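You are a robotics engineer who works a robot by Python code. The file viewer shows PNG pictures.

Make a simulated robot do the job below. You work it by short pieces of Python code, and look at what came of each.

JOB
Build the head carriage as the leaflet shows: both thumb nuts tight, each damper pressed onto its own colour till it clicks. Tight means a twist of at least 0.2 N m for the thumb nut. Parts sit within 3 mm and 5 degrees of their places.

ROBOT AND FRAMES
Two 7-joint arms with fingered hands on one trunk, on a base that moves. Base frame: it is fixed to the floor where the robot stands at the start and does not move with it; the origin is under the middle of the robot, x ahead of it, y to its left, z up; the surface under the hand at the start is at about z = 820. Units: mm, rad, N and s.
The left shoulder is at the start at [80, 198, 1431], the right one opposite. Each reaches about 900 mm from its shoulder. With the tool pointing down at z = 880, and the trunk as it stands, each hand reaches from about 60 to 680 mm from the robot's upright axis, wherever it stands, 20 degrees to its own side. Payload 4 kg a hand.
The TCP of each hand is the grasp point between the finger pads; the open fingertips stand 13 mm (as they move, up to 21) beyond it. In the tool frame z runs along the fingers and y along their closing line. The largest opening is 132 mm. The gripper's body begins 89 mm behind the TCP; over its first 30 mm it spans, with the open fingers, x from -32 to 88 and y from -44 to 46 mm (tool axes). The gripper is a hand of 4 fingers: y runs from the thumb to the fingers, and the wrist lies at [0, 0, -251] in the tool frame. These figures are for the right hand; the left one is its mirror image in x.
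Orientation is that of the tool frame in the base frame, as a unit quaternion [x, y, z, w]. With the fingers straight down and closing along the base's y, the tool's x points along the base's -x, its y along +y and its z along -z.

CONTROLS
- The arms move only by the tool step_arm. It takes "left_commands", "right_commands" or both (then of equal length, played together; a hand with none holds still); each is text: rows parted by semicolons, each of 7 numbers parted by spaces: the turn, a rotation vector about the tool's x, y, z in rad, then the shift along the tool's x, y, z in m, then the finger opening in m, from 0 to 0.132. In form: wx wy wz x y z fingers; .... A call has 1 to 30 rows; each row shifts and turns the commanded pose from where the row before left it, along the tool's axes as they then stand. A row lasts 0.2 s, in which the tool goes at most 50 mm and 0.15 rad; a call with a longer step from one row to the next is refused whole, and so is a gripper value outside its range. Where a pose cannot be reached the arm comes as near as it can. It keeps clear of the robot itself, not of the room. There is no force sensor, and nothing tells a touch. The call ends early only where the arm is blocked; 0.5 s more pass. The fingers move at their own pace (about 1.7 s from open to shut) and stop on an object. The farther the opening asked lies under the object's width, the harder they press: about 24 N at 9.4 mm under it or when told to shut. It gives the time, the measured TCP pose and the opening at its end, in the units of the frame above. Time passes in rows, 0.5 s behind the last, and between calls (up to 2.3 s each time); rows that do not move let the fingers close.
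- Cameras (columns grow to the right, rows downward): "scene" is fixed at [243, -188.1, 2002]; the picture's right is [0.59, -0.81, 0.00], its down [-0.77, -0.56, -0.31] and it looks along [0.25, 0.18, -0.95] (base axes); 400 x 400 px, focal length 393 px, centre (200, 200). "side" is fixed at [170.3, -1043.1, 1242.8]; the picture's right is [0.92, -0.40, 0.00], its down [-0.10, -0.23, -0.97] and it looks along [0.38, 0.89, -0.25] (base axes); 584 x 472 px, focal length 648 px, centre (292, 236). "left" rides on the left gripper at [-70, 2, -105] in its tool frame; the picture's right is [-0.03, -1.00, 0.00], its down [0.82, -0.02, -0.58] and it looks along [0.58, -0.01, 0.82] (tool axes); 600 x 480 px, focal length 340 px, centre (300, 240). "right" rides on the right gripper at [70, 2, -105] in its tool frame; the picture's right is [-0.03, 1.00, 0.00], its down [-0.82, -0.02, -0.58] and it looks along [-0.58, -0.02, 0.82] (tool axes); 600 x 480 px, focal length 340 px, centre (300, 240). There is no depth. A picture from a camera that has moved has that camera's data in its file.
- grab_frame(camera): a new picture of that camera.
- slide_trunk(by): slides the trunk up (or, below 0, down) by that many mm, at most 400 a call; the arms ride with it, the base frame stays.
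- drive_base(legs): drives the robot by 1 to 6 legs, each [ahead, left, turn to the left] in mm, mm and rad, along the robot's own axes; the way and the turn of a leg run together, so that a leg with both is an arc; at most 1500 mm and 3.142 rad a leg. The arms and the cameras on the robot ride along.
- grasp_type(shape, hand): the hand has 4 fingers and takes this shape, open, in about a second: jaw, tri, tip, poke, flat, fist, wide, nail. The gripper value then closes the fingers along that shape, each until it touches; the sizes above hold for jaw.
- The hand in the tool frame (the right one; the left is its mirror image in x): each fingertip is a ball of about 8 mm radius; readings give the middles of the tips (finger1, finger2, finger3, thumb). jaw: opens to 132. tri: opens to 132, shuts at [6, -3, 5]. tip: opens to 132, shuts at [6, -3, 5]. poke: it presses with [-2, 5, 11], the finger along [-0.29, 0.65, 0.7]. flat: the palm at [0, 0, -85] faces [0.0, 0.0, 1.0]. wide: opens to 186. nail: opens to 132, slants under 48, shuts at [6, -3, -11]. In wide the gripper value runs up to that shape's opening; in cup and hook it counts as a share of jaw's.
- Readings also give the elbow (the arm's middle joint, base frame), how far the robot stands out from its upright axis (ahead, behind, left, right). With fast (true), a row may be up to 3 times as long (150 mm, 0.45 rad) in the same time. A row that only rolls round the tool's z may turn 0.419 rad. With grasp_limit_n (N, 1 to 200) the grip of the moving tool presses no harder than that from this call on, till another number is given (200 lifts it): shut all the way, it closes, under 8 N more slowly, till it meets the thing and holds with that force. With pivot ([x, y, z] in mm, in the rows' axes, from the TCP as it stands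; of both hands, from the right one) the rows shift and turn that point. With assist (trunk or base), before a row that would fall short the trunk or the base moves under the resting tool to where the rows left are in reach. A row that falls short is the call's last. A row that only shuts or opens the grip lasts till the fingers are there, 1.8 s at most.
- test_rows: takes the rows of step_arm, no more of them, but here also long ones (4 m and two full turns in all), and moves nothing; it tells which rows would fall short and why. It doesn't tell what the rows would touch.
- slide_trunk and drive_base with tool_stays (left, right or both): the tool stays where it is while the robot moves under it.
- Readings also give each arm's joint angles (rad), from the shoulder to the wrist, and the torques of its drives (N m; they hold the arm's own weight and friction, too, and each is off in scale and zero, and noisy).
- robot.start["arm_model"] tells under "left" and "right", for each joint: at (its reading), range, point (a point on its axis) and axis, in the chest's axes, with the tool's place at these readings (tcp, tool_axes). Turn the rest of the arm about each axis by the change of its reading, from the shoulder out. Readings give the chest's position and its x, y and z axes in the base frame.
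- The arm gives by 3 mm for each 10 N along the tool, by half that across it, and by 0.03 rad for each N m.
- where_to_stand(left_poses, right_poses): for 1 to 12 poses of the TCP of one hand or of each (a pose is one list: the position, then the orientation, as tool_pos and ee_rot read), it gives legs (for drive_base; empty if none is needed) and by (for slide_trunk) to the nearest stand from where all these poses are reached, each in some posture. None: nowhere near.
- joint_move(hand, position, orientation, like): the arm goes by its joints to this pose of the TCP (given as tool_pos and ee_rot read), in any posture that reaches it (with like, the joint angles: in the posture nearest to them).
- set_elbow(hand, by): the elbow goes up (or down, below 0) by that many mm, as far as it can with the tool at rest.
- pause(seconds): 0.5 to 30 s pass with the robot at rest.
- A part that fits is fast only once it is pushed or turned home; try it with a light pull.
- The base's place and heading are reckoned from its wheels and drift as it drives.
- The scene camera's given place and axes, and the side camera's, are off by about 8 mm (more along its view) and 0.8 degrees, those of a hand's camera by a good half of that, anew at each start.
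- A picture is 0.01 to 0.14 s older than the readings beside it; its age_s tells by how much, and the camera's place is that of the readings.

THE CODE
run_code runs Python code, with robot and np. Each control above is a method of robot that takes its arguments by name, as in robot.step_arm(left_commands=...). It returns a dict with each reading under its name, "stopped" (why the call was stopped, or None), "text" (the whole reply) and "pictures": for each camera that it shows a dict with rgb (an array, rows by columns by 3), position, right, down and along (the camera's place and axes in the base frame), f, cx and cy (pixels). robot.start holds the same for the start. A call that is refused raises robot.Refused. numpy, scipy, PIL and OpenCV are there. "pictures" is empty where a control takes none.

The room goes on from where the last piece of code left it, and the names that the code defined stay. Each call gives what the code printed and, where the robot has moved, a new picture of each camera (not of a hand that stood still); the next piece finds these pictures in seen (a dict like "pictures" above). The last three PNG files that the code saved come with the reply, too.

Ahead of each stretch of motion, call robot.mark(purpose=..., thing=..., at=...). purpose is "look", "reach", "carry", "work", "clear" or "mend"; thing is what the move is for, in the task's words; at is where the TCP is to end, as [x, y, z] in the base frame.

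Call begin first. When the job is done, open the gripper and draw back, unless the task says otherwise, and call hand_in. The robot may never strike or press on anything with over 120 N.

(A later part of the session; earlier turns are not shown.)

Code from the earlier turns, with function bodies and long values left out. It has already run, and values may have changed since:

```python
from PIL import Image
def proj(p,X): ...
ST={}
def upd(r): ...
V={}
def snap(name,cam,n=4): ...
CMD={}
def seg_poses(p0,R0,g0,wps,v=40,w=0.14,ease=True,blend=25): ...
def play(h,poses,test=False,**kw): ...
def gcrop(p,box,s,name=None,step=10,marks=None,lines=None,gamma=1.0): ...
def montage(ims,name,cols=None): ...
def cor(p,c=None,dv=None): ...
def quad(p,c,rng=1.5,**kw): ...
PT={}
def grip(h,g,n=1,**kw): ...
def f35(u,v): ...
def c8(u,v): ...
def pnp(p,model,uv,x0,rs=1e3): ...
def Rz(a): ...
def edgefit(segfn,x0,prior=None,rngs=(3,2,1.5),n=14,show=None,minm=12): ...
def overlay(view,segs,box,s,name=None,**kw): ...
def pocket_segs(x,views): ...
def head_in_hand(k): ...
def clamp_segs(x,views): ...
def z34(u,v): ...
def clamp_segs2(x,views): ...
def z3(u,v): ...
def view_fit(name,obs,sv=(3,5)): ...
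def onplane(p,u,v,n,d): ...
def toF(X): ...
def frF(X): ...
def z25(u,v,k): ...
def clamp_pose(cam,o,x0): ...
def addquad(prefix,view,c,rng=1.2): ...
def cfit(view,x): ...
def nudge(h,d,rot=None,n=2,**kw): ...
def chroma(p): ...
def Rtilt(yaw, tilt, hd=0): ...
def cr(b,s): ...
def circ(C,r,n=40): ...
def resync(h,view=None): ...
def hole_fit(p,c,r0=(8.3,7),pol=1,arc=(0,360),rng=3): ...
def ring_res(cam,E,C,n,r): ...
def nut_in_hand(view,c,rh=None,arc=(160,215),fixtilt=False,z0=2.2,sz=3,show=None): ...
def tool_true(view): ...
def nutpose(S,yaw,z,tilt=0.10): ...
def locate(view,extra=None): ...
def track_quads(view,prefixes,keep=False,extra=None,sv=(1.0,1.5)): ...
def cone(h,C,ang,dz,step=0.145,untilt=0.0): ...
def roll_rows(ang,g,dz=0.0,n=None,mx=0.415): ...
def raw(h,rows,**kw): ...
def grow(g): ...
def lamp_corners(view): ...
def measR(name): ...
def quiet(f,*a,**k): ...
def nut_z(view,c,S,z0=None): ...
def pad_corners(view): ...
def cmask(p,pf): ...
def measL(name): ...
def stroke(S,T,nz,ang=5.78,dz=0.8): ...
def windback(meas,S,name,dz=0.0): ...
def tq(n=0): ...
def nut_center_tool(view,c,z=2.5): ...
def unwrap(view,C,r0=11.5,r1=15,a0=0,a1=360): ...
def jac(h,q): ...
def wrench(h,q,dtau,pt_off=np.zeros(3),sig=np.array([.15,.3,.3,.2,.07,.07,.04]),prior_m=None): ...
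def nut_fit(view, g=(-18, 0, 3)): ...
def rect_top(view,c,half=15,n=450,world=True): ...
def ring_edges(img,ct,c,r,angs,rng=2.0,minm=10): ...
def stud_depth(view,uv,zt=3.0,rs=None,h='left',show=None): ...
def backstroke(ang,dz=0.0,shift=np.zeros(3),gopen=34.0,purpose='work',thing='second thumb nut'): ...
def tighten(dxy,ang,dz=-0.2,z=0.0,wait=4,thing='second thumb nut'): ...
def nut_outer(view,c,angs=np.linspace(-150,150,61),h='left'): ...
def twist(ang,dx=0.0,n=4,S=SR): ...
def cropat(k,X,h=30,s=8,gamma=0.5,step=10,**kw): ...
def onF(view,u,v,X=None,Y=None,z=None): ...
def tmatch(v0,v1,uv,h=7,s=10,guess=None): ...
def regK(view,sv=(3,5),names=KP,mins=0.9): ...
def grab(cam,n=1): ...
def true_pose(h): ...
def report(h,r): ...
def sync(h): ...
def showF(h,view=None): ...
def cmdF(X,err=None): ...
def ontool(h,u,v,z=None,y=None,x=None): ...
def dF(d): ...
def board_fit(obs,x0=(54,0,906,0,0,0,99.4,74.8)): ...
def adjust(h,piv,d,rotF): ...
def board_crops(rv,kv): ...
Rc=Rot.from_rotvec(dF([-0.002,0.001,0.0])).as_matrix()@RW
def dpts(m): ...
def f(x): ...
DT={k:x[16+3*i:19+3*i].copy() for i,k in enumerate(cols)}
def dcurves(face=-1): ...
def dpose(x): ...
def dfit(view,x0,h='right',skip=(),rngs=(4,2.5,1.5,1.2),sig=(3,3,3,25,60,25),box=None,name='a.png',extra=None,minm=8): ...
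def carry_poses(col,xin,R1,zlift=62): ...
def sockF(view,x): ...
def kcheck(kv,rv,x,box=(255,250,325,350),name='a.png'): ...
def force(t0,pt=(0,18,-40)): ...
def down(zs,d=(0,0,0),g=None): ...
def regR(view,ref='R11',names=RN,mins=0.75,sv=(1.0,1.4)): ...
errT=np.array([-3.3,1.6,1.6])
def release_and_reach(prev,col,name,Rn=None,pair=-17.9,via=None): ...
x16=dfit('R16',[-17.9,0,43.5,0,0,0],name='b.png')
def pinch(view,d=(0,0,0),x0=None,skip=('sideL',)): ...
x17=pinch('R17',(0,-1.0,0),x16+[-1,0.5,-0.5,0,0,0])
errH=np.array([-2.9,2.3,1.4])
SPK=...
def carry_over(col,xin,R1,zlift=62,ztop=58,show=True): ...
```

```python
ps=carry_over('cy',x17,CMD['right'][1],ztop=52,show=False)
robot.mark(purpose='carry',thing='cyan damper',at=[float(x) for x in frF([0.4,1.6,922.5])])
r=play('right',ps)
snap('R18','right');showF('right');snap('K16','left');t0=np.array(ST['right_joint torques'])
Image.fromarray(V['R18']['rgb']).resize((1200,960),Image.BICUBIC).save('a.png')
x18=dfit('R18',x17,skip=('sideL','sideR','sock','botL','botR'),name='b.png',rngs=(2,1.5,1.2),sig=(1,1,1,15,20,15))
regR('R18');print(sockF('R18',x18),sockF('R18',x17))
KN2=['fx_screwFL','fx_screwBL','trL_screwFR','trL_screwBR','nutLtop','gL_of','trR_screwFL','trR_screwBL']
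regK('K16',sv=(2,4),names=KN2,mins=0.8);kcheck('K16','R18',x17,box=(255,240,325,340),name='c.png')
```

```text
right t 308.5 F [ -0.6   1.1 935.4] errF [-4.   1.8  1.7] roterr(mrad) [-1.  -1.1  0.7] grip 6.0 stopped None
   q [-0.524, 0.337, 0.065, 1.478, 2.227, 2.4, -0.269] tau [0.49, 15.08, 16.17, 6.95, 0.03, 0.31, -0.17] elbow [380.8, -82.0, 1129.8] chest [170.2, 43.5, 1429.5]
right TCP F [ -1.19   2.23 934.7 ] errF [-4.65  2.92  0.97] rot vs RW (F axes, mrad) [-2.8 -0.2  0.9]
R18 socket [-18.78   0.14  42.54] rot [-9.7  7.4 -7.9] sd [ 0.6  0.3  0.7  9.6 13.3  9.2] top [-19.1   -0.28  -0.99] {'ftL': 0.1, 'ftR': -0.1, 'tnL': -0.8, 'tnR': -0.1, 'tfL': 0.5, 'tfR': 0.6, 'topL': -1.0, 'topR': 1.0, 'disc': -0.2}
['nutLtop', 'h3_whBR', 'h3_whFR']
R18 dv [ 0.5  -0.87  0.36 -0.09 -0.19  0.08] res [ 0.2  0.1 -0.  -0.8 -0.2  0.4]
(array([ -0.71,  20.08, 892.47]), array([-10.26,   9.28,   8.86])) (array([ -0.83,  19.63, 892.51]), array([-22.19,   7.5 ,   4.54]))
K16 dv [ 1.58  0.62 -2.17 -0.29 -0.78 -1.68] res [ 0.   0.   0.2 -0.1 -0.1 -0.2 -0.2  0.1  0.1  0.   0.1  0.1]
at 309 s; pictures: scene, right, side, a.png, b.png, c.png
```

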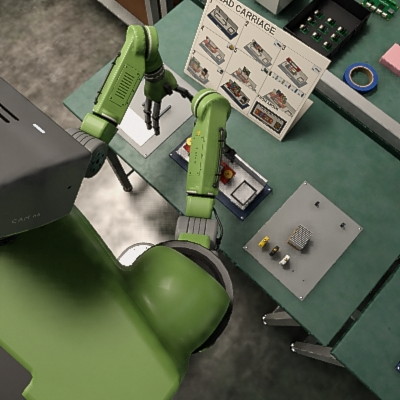

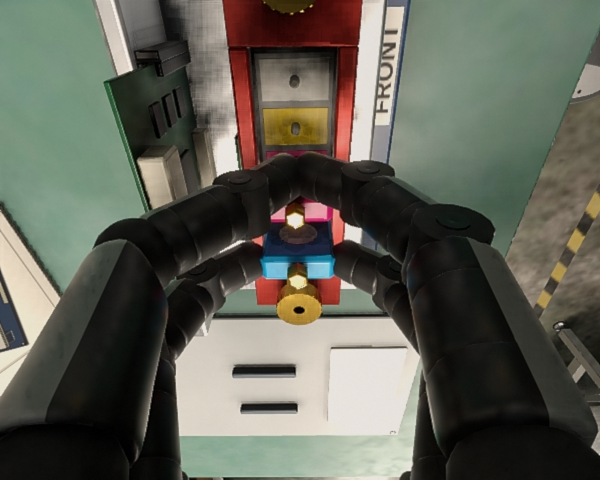

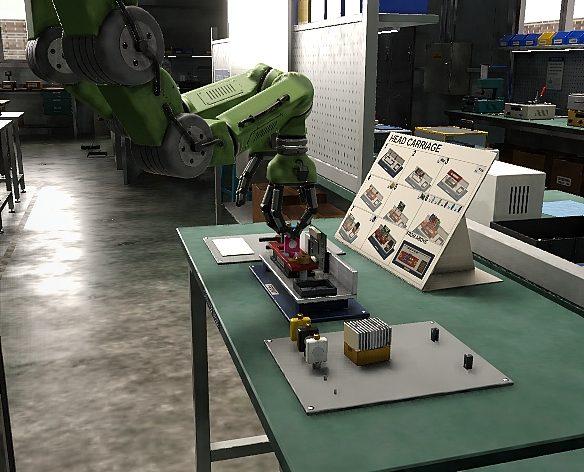

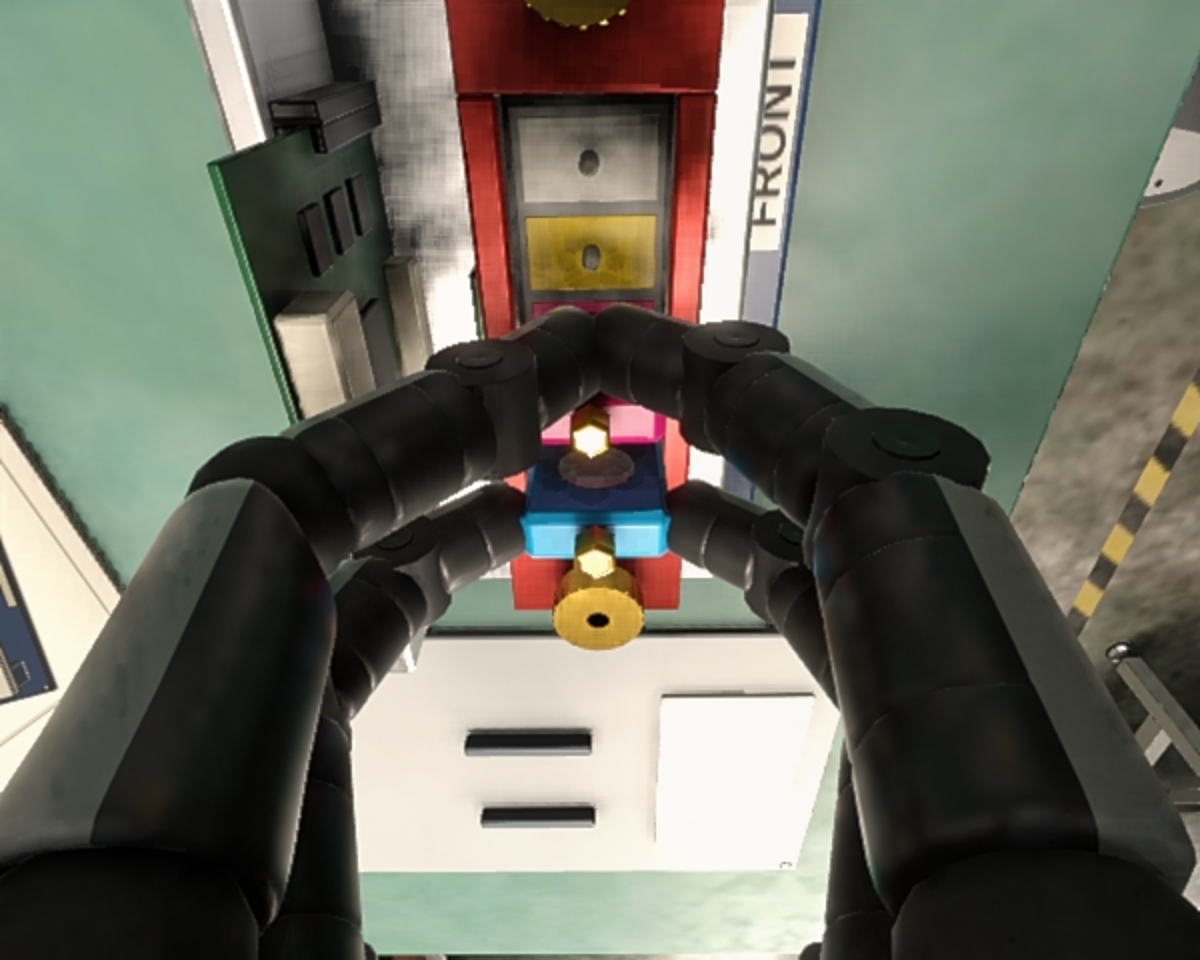

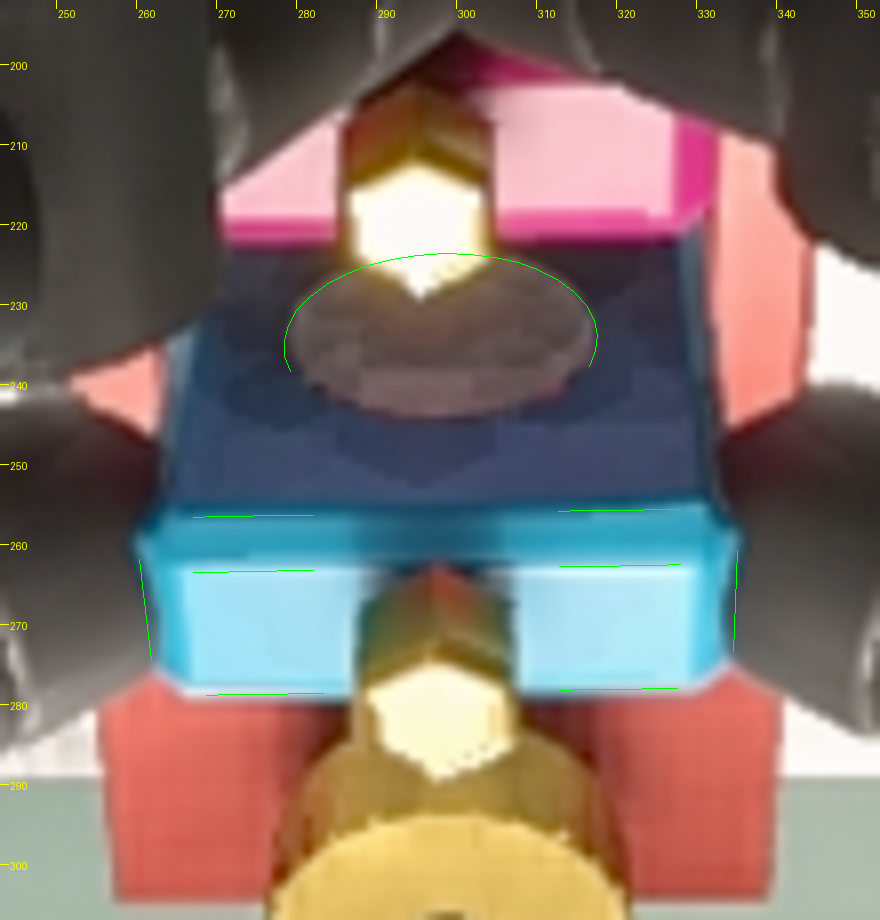

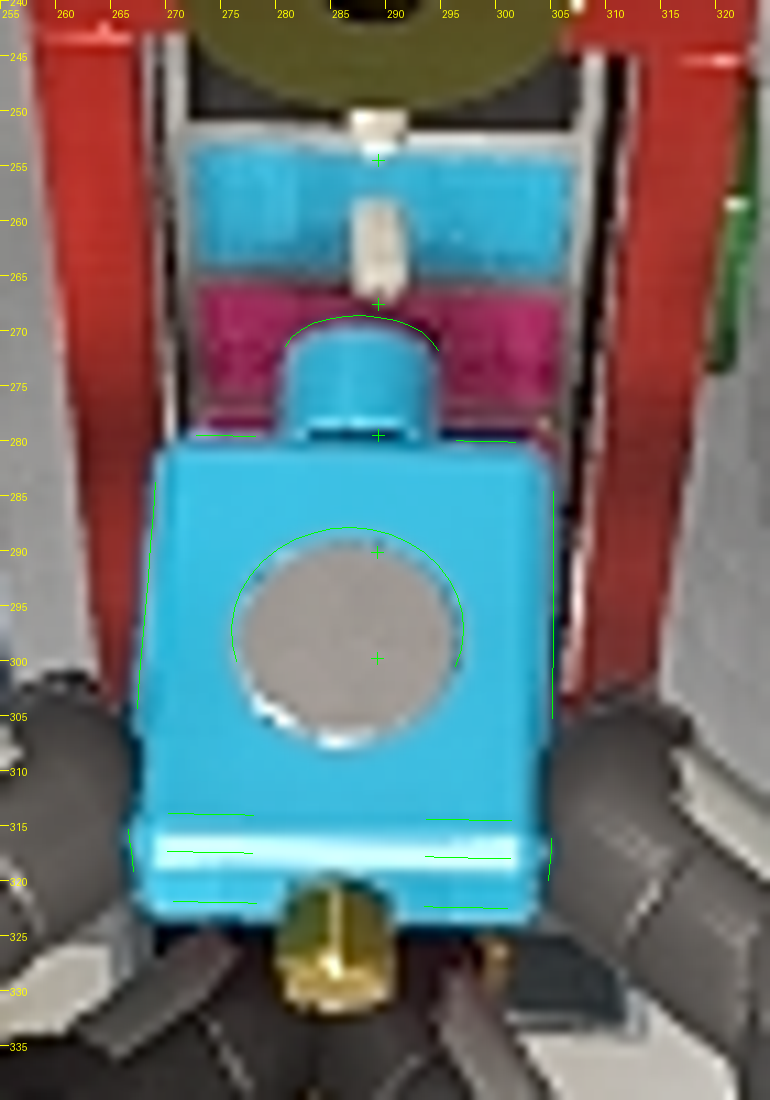

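```python
o=track_quads('R18',['h3_ye'],extra={'nutLtop':(299.0,310.2)},sv=(1.0,1.4));print(sockF('R18',x18),sockF('R18',x17))
r=down([1.5,4,6.5,9],d=(1.15,0.2,0))
force(t0);snap('R19','right');showF('right');snap('K17','left');print(ST['right_fingertips'])
x19=dfit('R19',x18,skip=('sideL','sideR','sock','botL','botR'),name=None,rngs=(2,1.5,1.2),sig=(1,1,1,15,20,15))
o=track_quads('R19',['h3_ye'],sv=(1.0,1.4));print(sockF('R19',x19))
gcrop(V['K17'],(250,235,330,335),10,'c.png',gamma=0.8)
```

```text
R18 dv [ 0.45 -1.34  0.73 -0.03 -0.17  0.  ] res [ 0.1 -0.4 -0.2 -0.6  0.2  0.3 -0.8  0.3  0.4  0.3]
(array([ -0.7 ,  19.61, 892.85]), array([-10.2 ,   9.31,   8.78])) (array([ -0.81,  19.16, 892.88]), array([-22.13,   7.53,   4.46]))
right t 309.7 F [  1.1   0.7 925. ] errF [-3.5  1.2  0.3] roterr(mrad) [-3.8 -0.9  0.7] grip 5.9 stopped None
   q [-0.522, 0.346, 0.045, 1.459, 2.264, 2.347, -0.234] tau [-0.03, 14.17, 15.84, 6.63, 0.04, -0.16, -0.18] elbow [380.8, -82.0, 1129.8] chest [169.9, 43.5, 1429.5]
force on the world (F axes) [ 1.5  2.2 -4. ] moments [-0.07 -0.19  0.05]
right TCP F [  0.81   2.1  925.92] errF [-3.81  2.6   1.18] rot vs RW (F axes, mrad) [-2.6  0.1  1. ]
[[17.7, 6.0, 4.8], [-18.2, 19.9, 3.9], [-18.1, -20.3, 4.3], [17.8, -3.9, 3.7]]
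R19 socket [-22.51   0.15  43.08] rot [ -9.2 -65.6   0.1] sd [ 0.4  0.4  0.6 10.   7.7  9. ] top [-19.65  -0.25  -0.36] {'ftL': 0.1, 'ftR': -0.2, 'tnL': -0.3, 'tnR': 0.2, 'tfL': 0.1, 'tfR': 0.0, 'topL': -0.8, 'topR': 0.8, 'disc': -0.2}
R19 dv [ 0.05 -0.6  -0.16 -0.14  0.06 -0.22] res [ 0.  -0.2  0.1 -0.3 -0.2  0.1  0.1  0.5]
(array([  0.77,  23.89, 882.62]), array([62.94,  9.44,  0.62]))
at 310 s; pictures: scene, right, side, c.png
```

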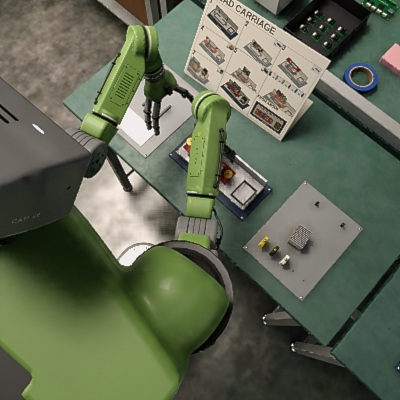

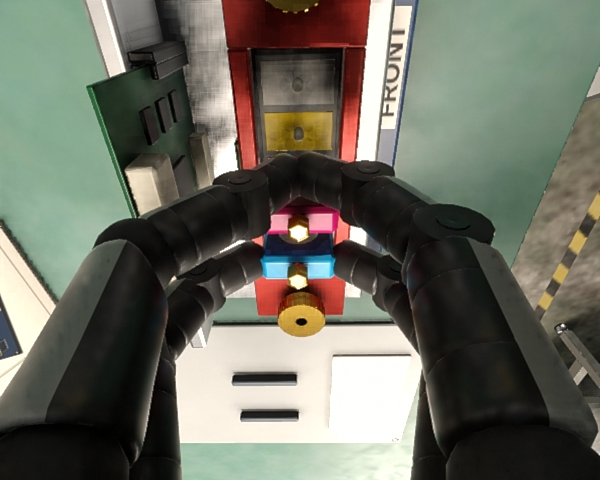

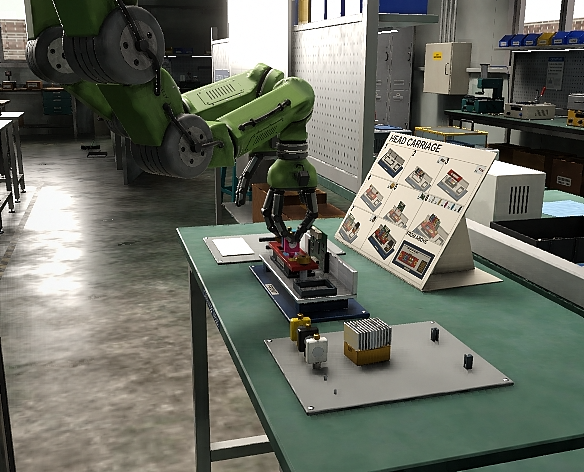

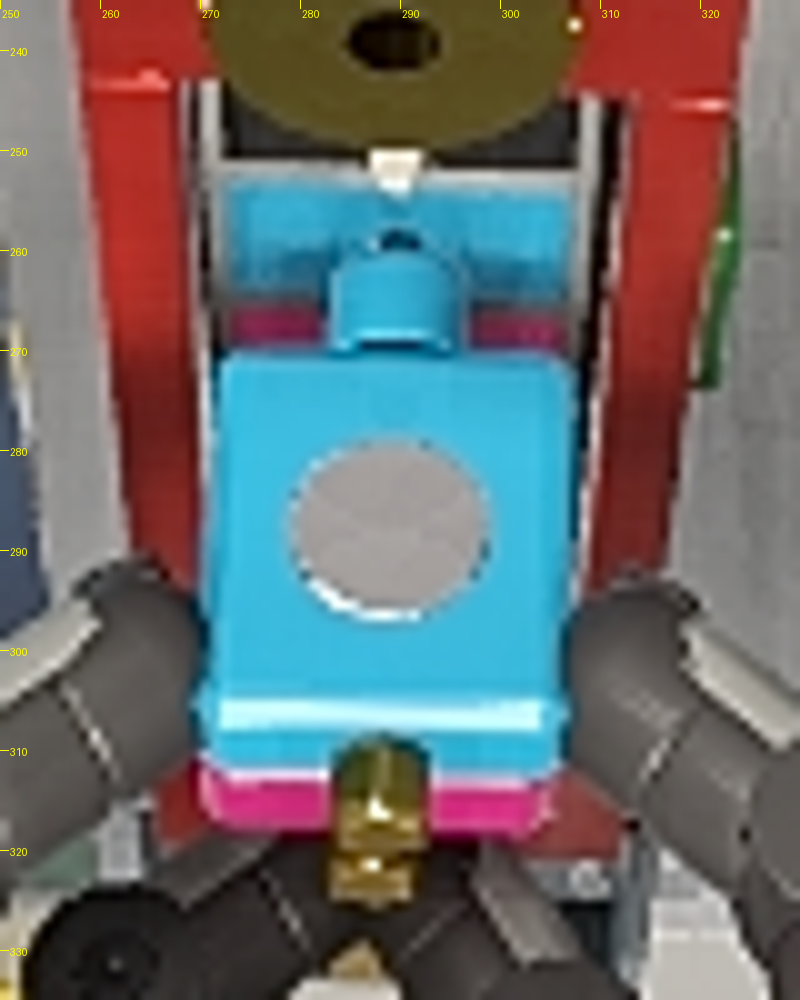

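```python
robot.mark(purpose='work',thing='cyan damper',at=[float(x) for x in frF([0.4,1.6,922.5])])
r=down([3,6,9,11.5,12.5]);force(t0);snap('K18','left');snap('R20','right')
r=down([-4,-8,-10.5,-11.5]);force(t0);snap('K19','left');snap('R21','right');showF('right')
montage([gcrop(V[k],(255,235,325,330),7,gamma=0.8) for k in('K17','K18','K19')],'c.png')
```

```text
right t 311.0 F [  1.2   0.6 920. ] errF [-3.4  1.1  7.8] roterr(mrad) [  6.5 -18.5   0.7] grip 6.0 stopped None
   q [-0.522, 0.344, 0.031, 1.457, 2.306, 2.286, -0.195] tau [0.48, 10.16, 9.46, 3.32, -0.31, -1.02, -0.08] elbow [380.7, -80.6, 1125.9] chest [167.0, 41.0, 1430.1]
force on the world (F axes) [  5.8   4.4 -19.7] moments [ 0.02 -0.16  0.02]
right t 311.9 F [  1.1   1.2 922.8] errF [-3.5  1.7 -0.9] roterr(mrad) [-3.8 -0.9  0.7] grip 5.9 stopped None
   q [-0.525, 0.342, 0.042, 1.457, 2.274, 2.33, -0.222] tau [1.16, 16.94, 19.17, 7.91, -0.58, -0.1, -0.14] elbow [383.5, -79.9, 1126.8] chest [171.6, 43.6, 1427.5]
force on the world (F axes) [ 1.3 -1.1  4.4] moments [-0.17 -0.05 -0.01]
right TCP F [ -0.58   1.4  921.69] errF [-5.2   1.89 -2.05] rot vs RW (F axes, mrad) [-4.6 -2.6  2.7]
at 312 s; pictures: scene, right, side, c.png
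```

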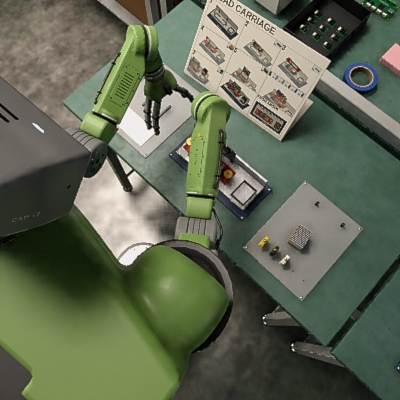

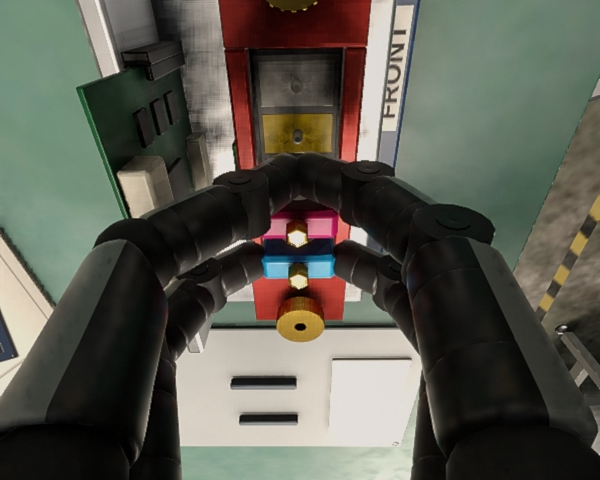

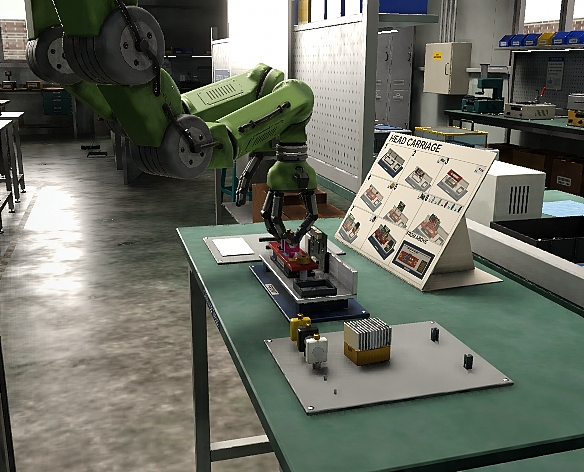

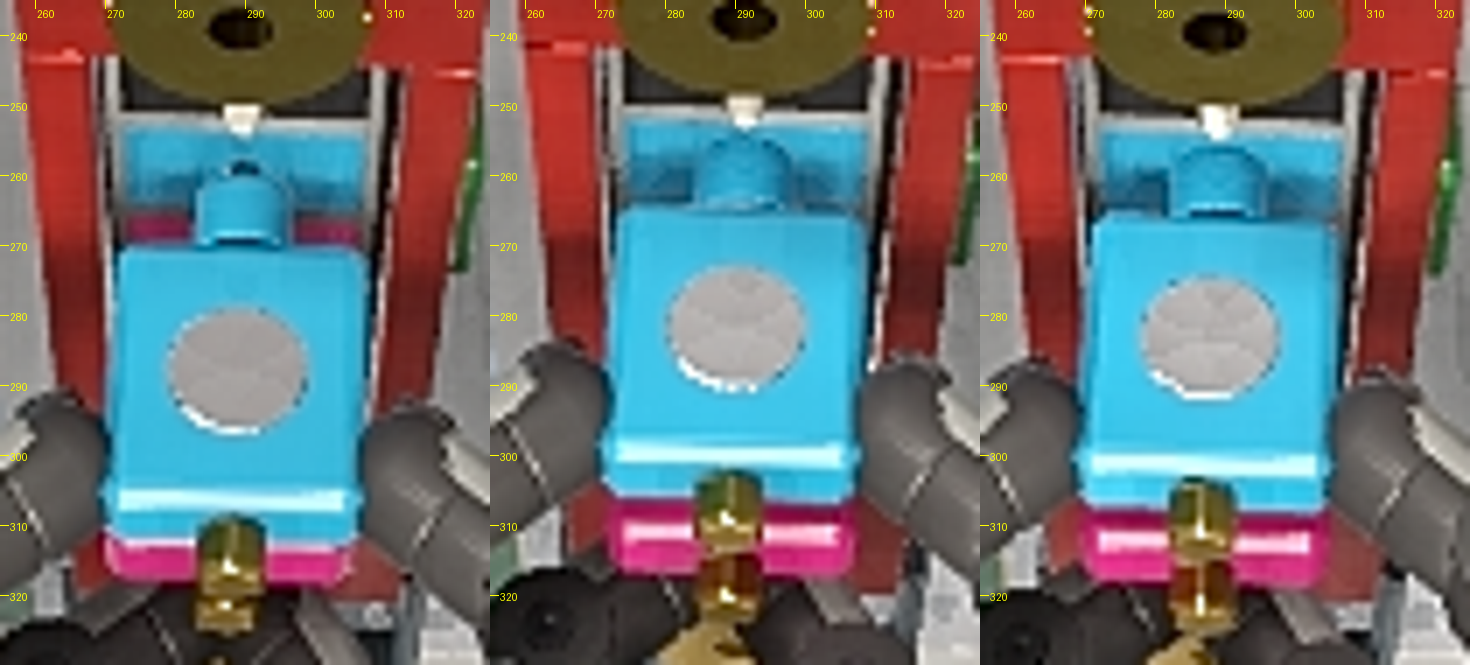

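```python
errT=np.array([-3.2,1.5,1.3])
r=release_and_reach('cyan damper','wh','white damper')
snap('R22','right');showF('right');snap('K20','left');print(ST['right_fingertips'])
x22=dfit('R22',[-17.9,0,43.0,0,0,0],name='b.png')
gcrop(V['K20'],(240,230,380,350),8,'c.png',gamma=0.8)
```

```text
right t 313.6 F [ -0.2   1.1 929.4] errF [-3.5  1.6  1.7] roterr(mrad) [-1.  -1.1 -0.8] grip 34.7 stopped None
   q [-0.524, 0.335, 0.056, 1.468, 2.253, 2.363, -0.244] tau [-0.82, 14.69, 16.0, 7.59, -0.38, -0.03, -0.2] elbow [383.5, -79.9, 1126.8] chest [170.7, 43.7, 1428.5]
right t 318.3 F [ -72.  -387.2  868.9] errF [-4.2  1.8  0.9] roterr(mrad) [-2.3  0.4 -0.8] grip 42.3 stopped None
   q [0.489, -0.176, 0.199, 1.747, 2.36, 2.206, -1.15] tau [-0.24, 5.94, 13.58, 6.86, 0.13, 0.15, -0.21] elbow [259.2, -161.1, 1097.4] chest [170.5, 41.3, 1428.9]
right TCP F [ -71.46 -386.91  868.55] errF [-3.66  2.03  0.52] rot vs RW (F axes, mrad) [-3.5  0.2  2.4]
[[17.8, 30.1, 5.2], [-17.2, 29.8, 5.8], [-17.5, -29.8, 5.7], [17.8, -29.9, 6.5]]
R22 socket [-18.03  -0.74  43.49] rot [-3.1 10.8 -1. ] sd [0.2 0.1 0.4 4.8 5.3 9.4] top [-18.5   -0.87  -0.04] {'botL': -0.3, 'botR': -0.5, 'sideL': 0.3, 'sideR': -0.1, 'ftL': 0.4, 'ftR': 0.2, 'tnL': -1.3, 'tnR': -1.2, 'tfL': 0.5, 'tfR': 1.5, 'topL': -0.3, 'topR': 0.1, 'disc': -0.1, 'sock': 0.3}
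at 318 s; pictures: scene, right, side, b.png, c.png
```

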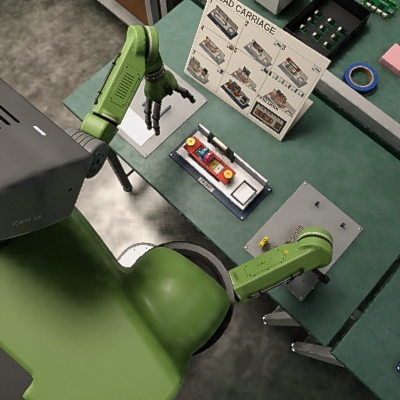

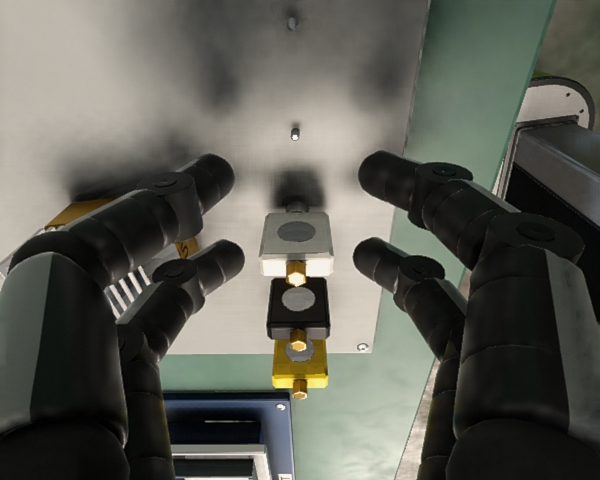

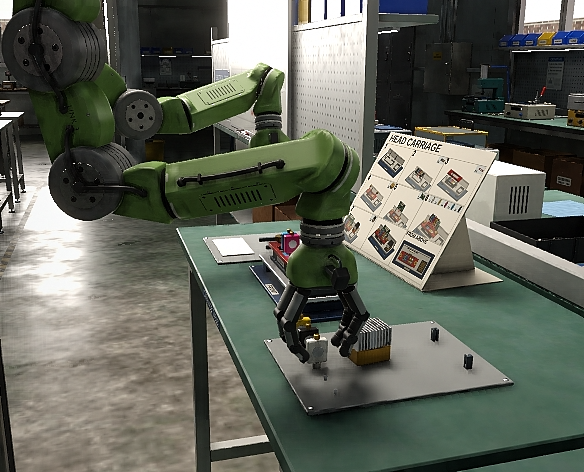

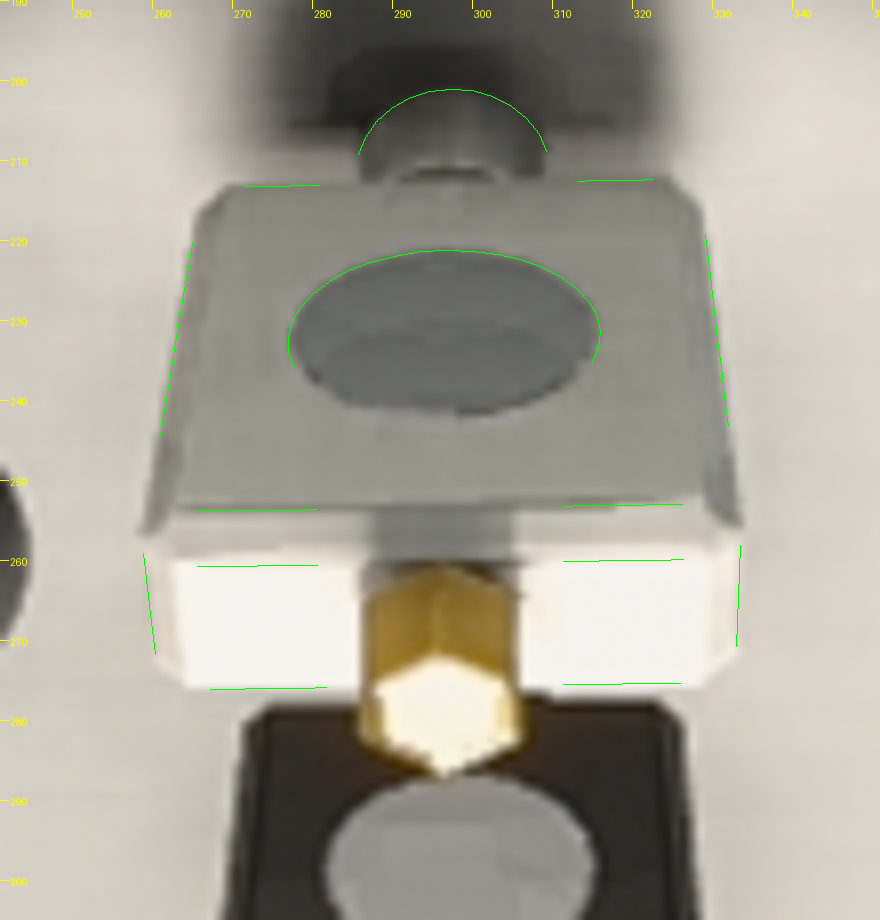

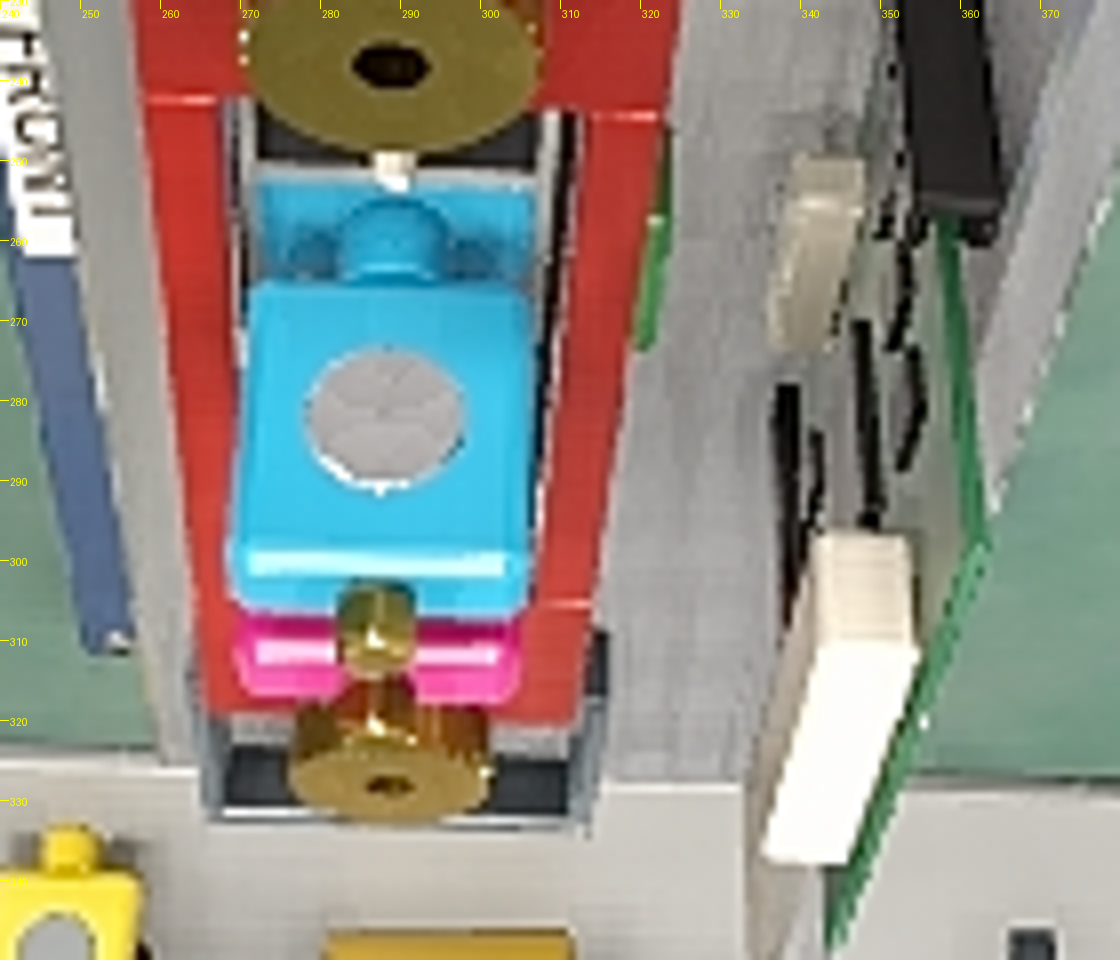

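```python
x23=pinch('R23',(0.5,0,-0.8),x22+[0,0.8,-0.8,0,0,0])
ok=abs(x23[0]+18)<2 and abs(x23[1])<1.5 and abs(x23[2]-42.3)<2.0 and abs(ST['right_fingertips'][1][1]-ST['right_fingertips'][2][1]-40)<3
print(ok)
if ok:
    errH=np.array([-3.5,2.1,1.3])
    ps=carry_over('wh',x23,CMD['right'][1],ztop=24,show=False)
    robot.mark(purpose='carry',thing='white damper',at=[float(x) for x in frF([0.3,-57.8,922.5])])
    r=play('right',ps)
    snap('R24','right');showF('right');snap('K21','left');t0=np.array(ST['right_joint torques'])
    Image.fromarray(V['R24']['rgb']).resize((1200,960),Image.BICUBIC).save('a.png')
    x24=dfit('R24',x23,skip=('sideL','sideR'),name='c.png',rngs=(2,1.5,1.2),sig=(1,1,1,15,20,15))
```

```text
right t 324.1 F [ -69.9 -387.9  868.6] errF [-2.6  1.   1.4] roterr(mrad) [-2.3  0.4 -0.8] grip 7.1 stopped None
   q [0.487, -0.175, 0.197, 1.745, 2.363, 2.199, -1.147] tau [-0.38, 6.93, 13.48, 5.99, 0.13, 0.18, -0.16] elbow [259.2, -161.1, 1097.4] chest [170.5, 41.3, 1428.9]
right TCP F [ -71.22 -386.56  869.59] errF [-3.92  2.38  2.36] rot vs RW (F axes, mrad) [-0.1 -0.7  0.2]
[[17.4, 5.2, 5.1], [-17.9, 19.3, 4.5], [-18.1, -20.2, 4.0], [17.5, -5.0, 3.7]]
R23 socket [-17.83  -0.32  41.43] rot [-1.7 20.2 -1.4] sd [0.3 0.1 0.5 4.9 4.8 6.8] top [-18.71  -0.39  -2.09] {'botL': -0.2, 'botR': 0.2, 'sideR': 0.1, 'ftL': 0.2, 'ftR': 0.0, 'tnL': -1.0, 'tnR': -0.9, 'tfL': 0.6, 'tfR': 0.2, 'topL': -0.2, 'topR': 0.6, 'disc': -0.1, 'sock': 0.0}
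True
right t 329.1 F [ -0.1 -59.3 934.6] errF [-3.4  0.4  1.8] roterr(mrad) [-2.3  0.4 -0.8] grip 7.1 stopped None
   q [-0.41, 0.18, 0.185, 1.546, 2.183, 2.461, -0.426] tau [-0.48, 12.64, 16.36, 7.47, 0.1, 0.22, -0.26] elbow [358.5, -107.8, 1118.9] chest [171.6, 41.5, 1428.3]
right TCP F [ -0.05 -58.56 935.23] errF [-3.37  1.1   2.46] rot vs RW (F axes, mrad) [-2.5  0.   0.5]
R24 socket [-17.98  -0.49  41.11] rot [-0.4  4.7 -2.1] sd [0.3 0.3 0.5 8.4 5.5 8.4] top [-18.18  -0.5   -2.42] {'botL': -0.4, 'botR': 0.1, 'ftL': 0.3, 'ftR': 0.0, 'tnL': -0.6, 'tnR': -0.3, 'tfL': 0.3, 'tfR': 0.5, 'topL': -0.4, 'topR': 0.6, 'disc': 0.1, 'sock': 0.5}
at 330 s; pictures: scene, right, side, b.png, a.png, c.png
```

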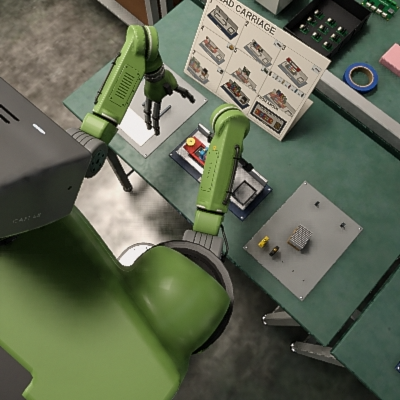

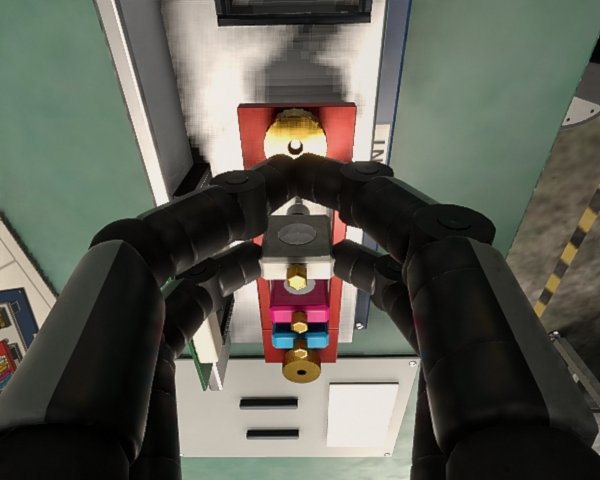

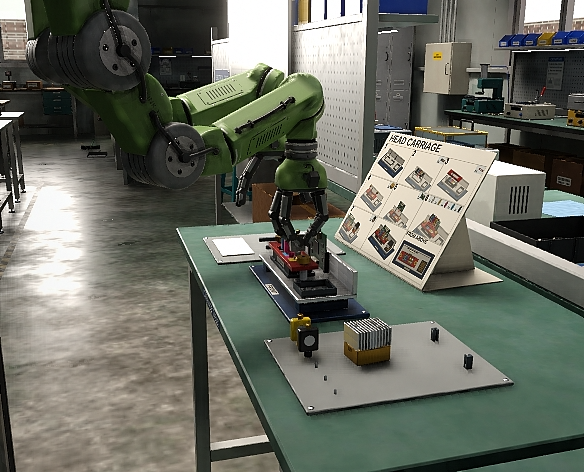

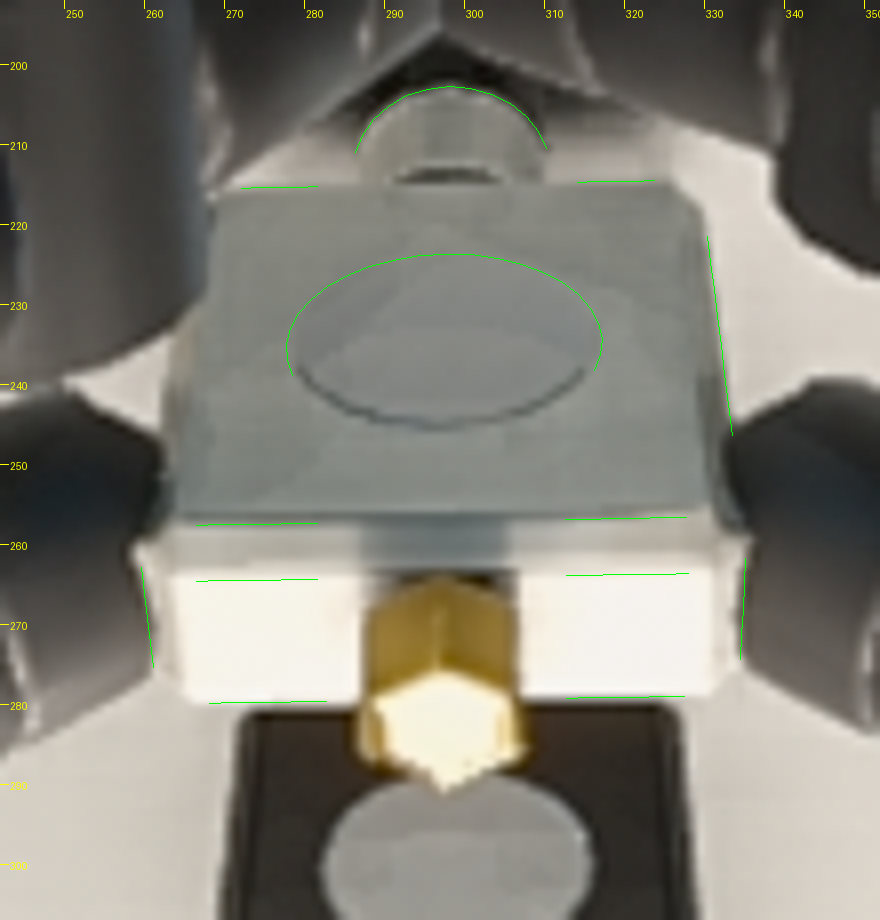

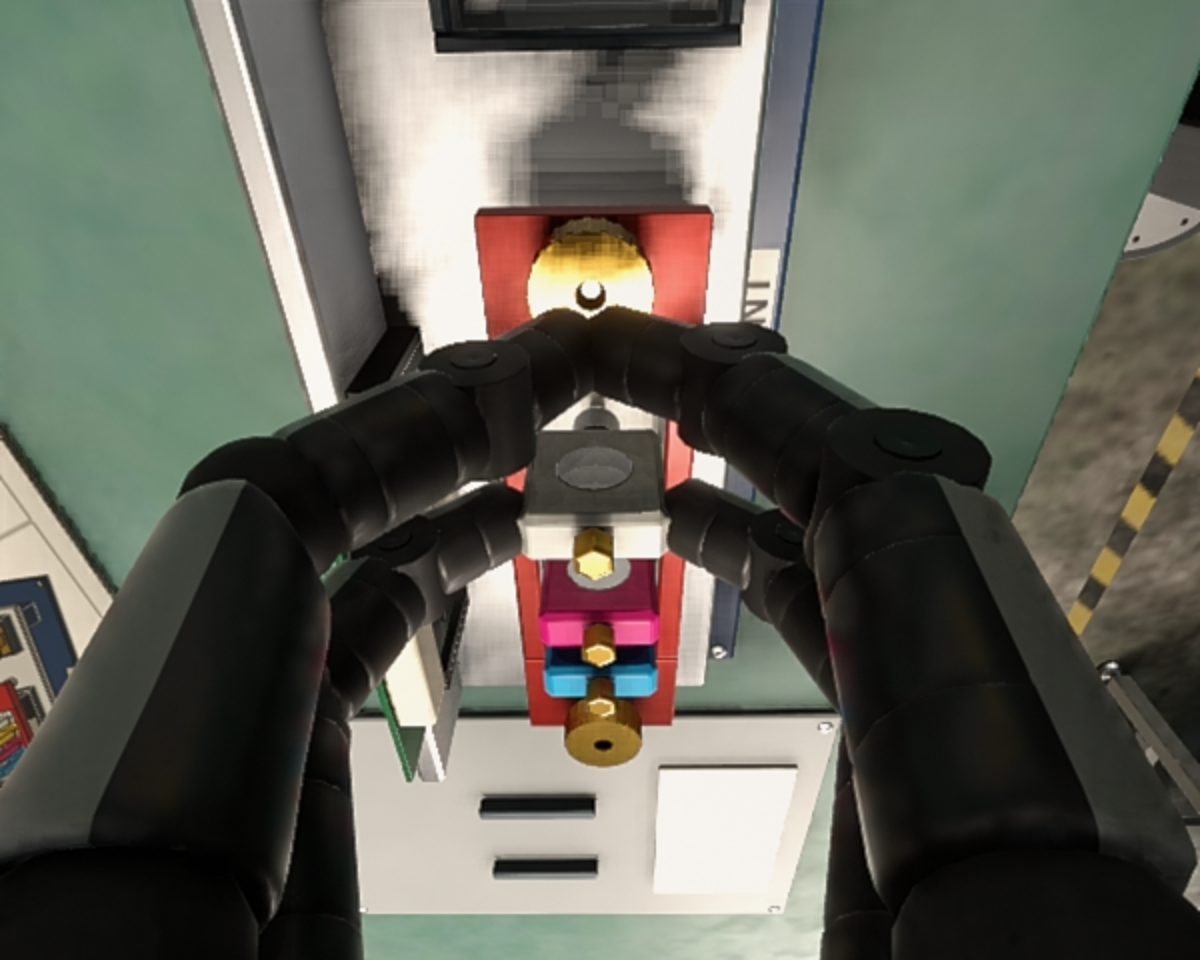

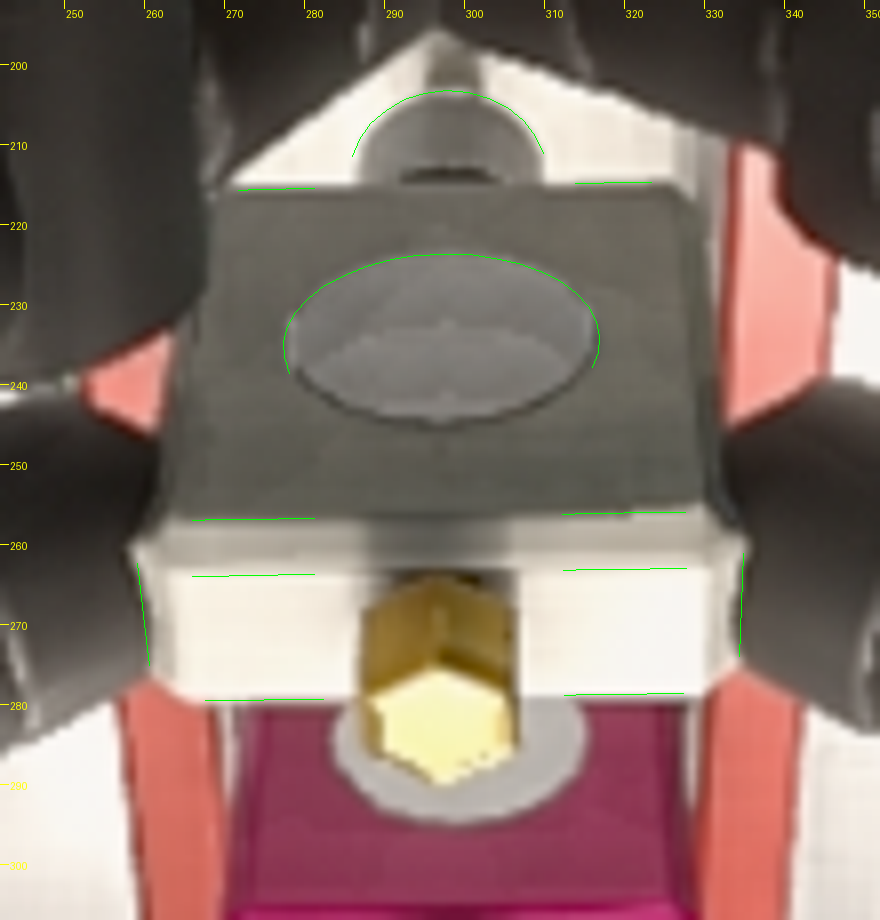

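```python
def showmarks(view,names,h=12,s=14,gamma=0.7,name='a.png'):
    uv=proj(cor(V[view]),np.array([PT[n] for n in names]));print(dict(zip(names,uv.round(1).tolist())))
    montage([gcrop(V[view],(int(u)-h,int(v)-h,int(u)+h,int(v)+h),s,step=5,marks=[(u,v)],gamma=gamma) for u,v in uv],name,4)
showmarks('R24',['nutRtop','nutLtop','lp_BL','lp_FL','fx_screwFL','trL_screwFR','trL_screwFL'])
```

```text
{'nutRtop': [296.2, 146.8], 'nutLtop': [302.2, 372.2], 'lp_BL': [218.0, 24.6], 'lp_FL': [371.0, 20.9], 'fx_screwFL': [359.2, 325.9], 'trL_screwFR': [412.9, 363.3], 'trL_screwFL': [387.1, 454.7]}
at 330 s; pictures: a.png
```

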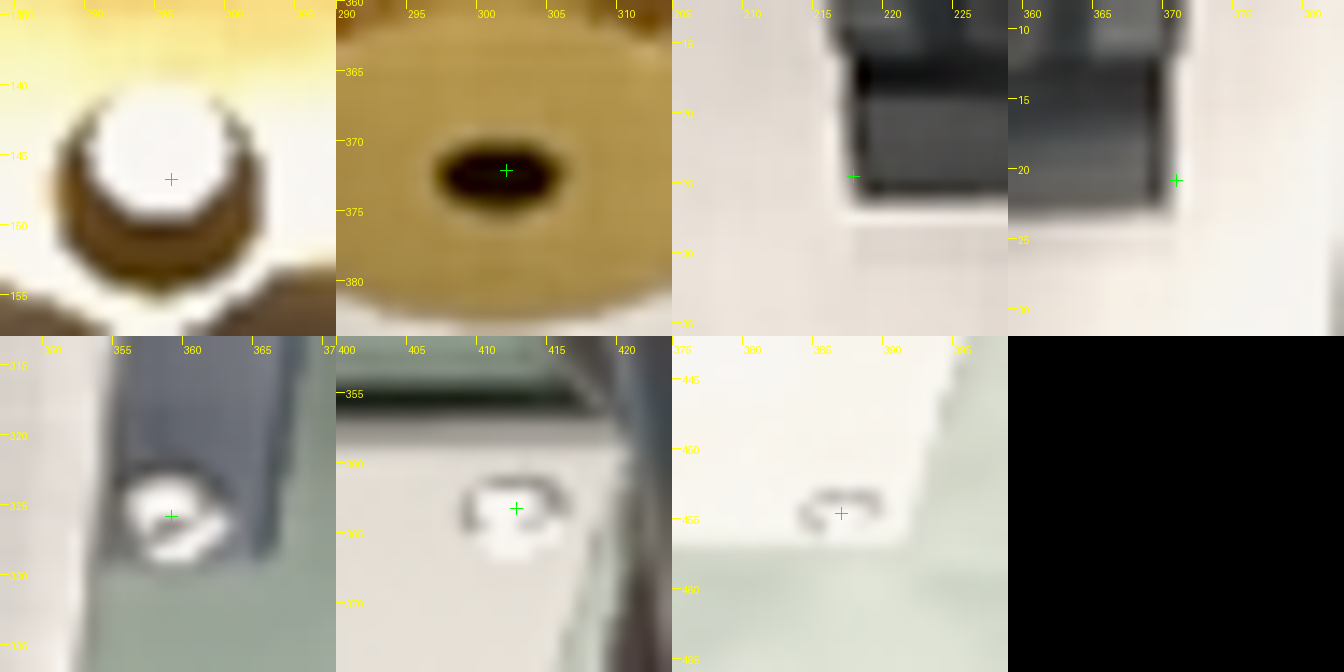

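```python
V['R24']['dv']=view_fit('R24',dict(nutRtop=(295.4,147.3),nutLtop=(301.5,372.5),lp_BL=(217.9,26.4),lp_FL=(370.6,23.1),fx_screwFL=(359.0,326.5),trL_screwFR=(413.2,364.4)),sv=(1.0,1.4))
sk,rt=sockF('R24',x24);print(sk,rt,sockF('R24',x23)[0]);d=SPK['wh']-sk;print(d)
d=np.array([d[0],d[1]-0.1,0]);dz=sk[2]-883.7
r=down(np.array([0.17,0.45,0.75,1])*dz,d=d)
force(t0);snap('R25','right');showF('right');print(ST['right_fingertips'])
x25=dfit('R25',x24,skip=('sideL','sideR'),name='c.png',rngs=(3,1.5,1.2),sig=(2,2,2,25,40,15));print(x25-x24)
```

```text
R24 dv [-0.37 -0.38  0.24 -1.32 -0.6   0.17] res [ 0.3  0.8  0.3  0.2 -0.  -0.1 -0.3 -0.4 -0.  -0.  -0.6 -0.5]
[  0.19 -41.27 894.11] [-8.39 -0.21  2.75] [  0.03 -41.41 893.79]
[-0.09  1.47 -6.51]
right t 333.1 F [ -0.8 -56.  923.8] errF [-4.   2.3  1.4] roterr(mrad) [-2.3  0.4 -0.8] grip 7.2 stopped None
   q [-0.415, 0.192, 0.155, 1.531, 2.227, 2.398, -0.377] tau [-0.51, 14.11, 15.37, 6.92, 0.28, -0.02, -0.21] elbow [360.9, -106.0, 1117.6] chest [171.5, 41.4, 1428.3]
force on the world (F axes) [ 3.1  2.4 -3.5] moments [ 0.02  0.23 -0.01]
right TCP F [ -0.54 -56.16 922.5 ] errF [-3.77  2.13  0.14] rot vs RW (F axes, mrad) [-2.9 -1.   0.5]
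[[17.4, 5.2, 5.1], [-17.9, 19.3, 4.5], [-18.1, -20.2, 4.0], [17.5, -5.0, 3.7]]
R25 socket [-16.85  -0.37  41.51] rot [-4.3 42.9  0.4] sd [0.3 0.1 0.5 4.9 4.8 6.6] top [-18.71  -0.55  -1.98] {'botL': 0.1, 'botR': 0.2, 'ftL': 0.2, 'ftR': 0.0, 'tnL': -0.7, 'tnR': -0.6, 'tfL': 0.3, 'tfR': 0.3, 'topL': -0.3, 'topR': 0.4, 'disc': 0.0, 'sock': -0.1}
[ 1.13  0.12  0.39 -3.83 38.21  2.5 ]
at 334 s; pictures: scene, right, side, c.png
```

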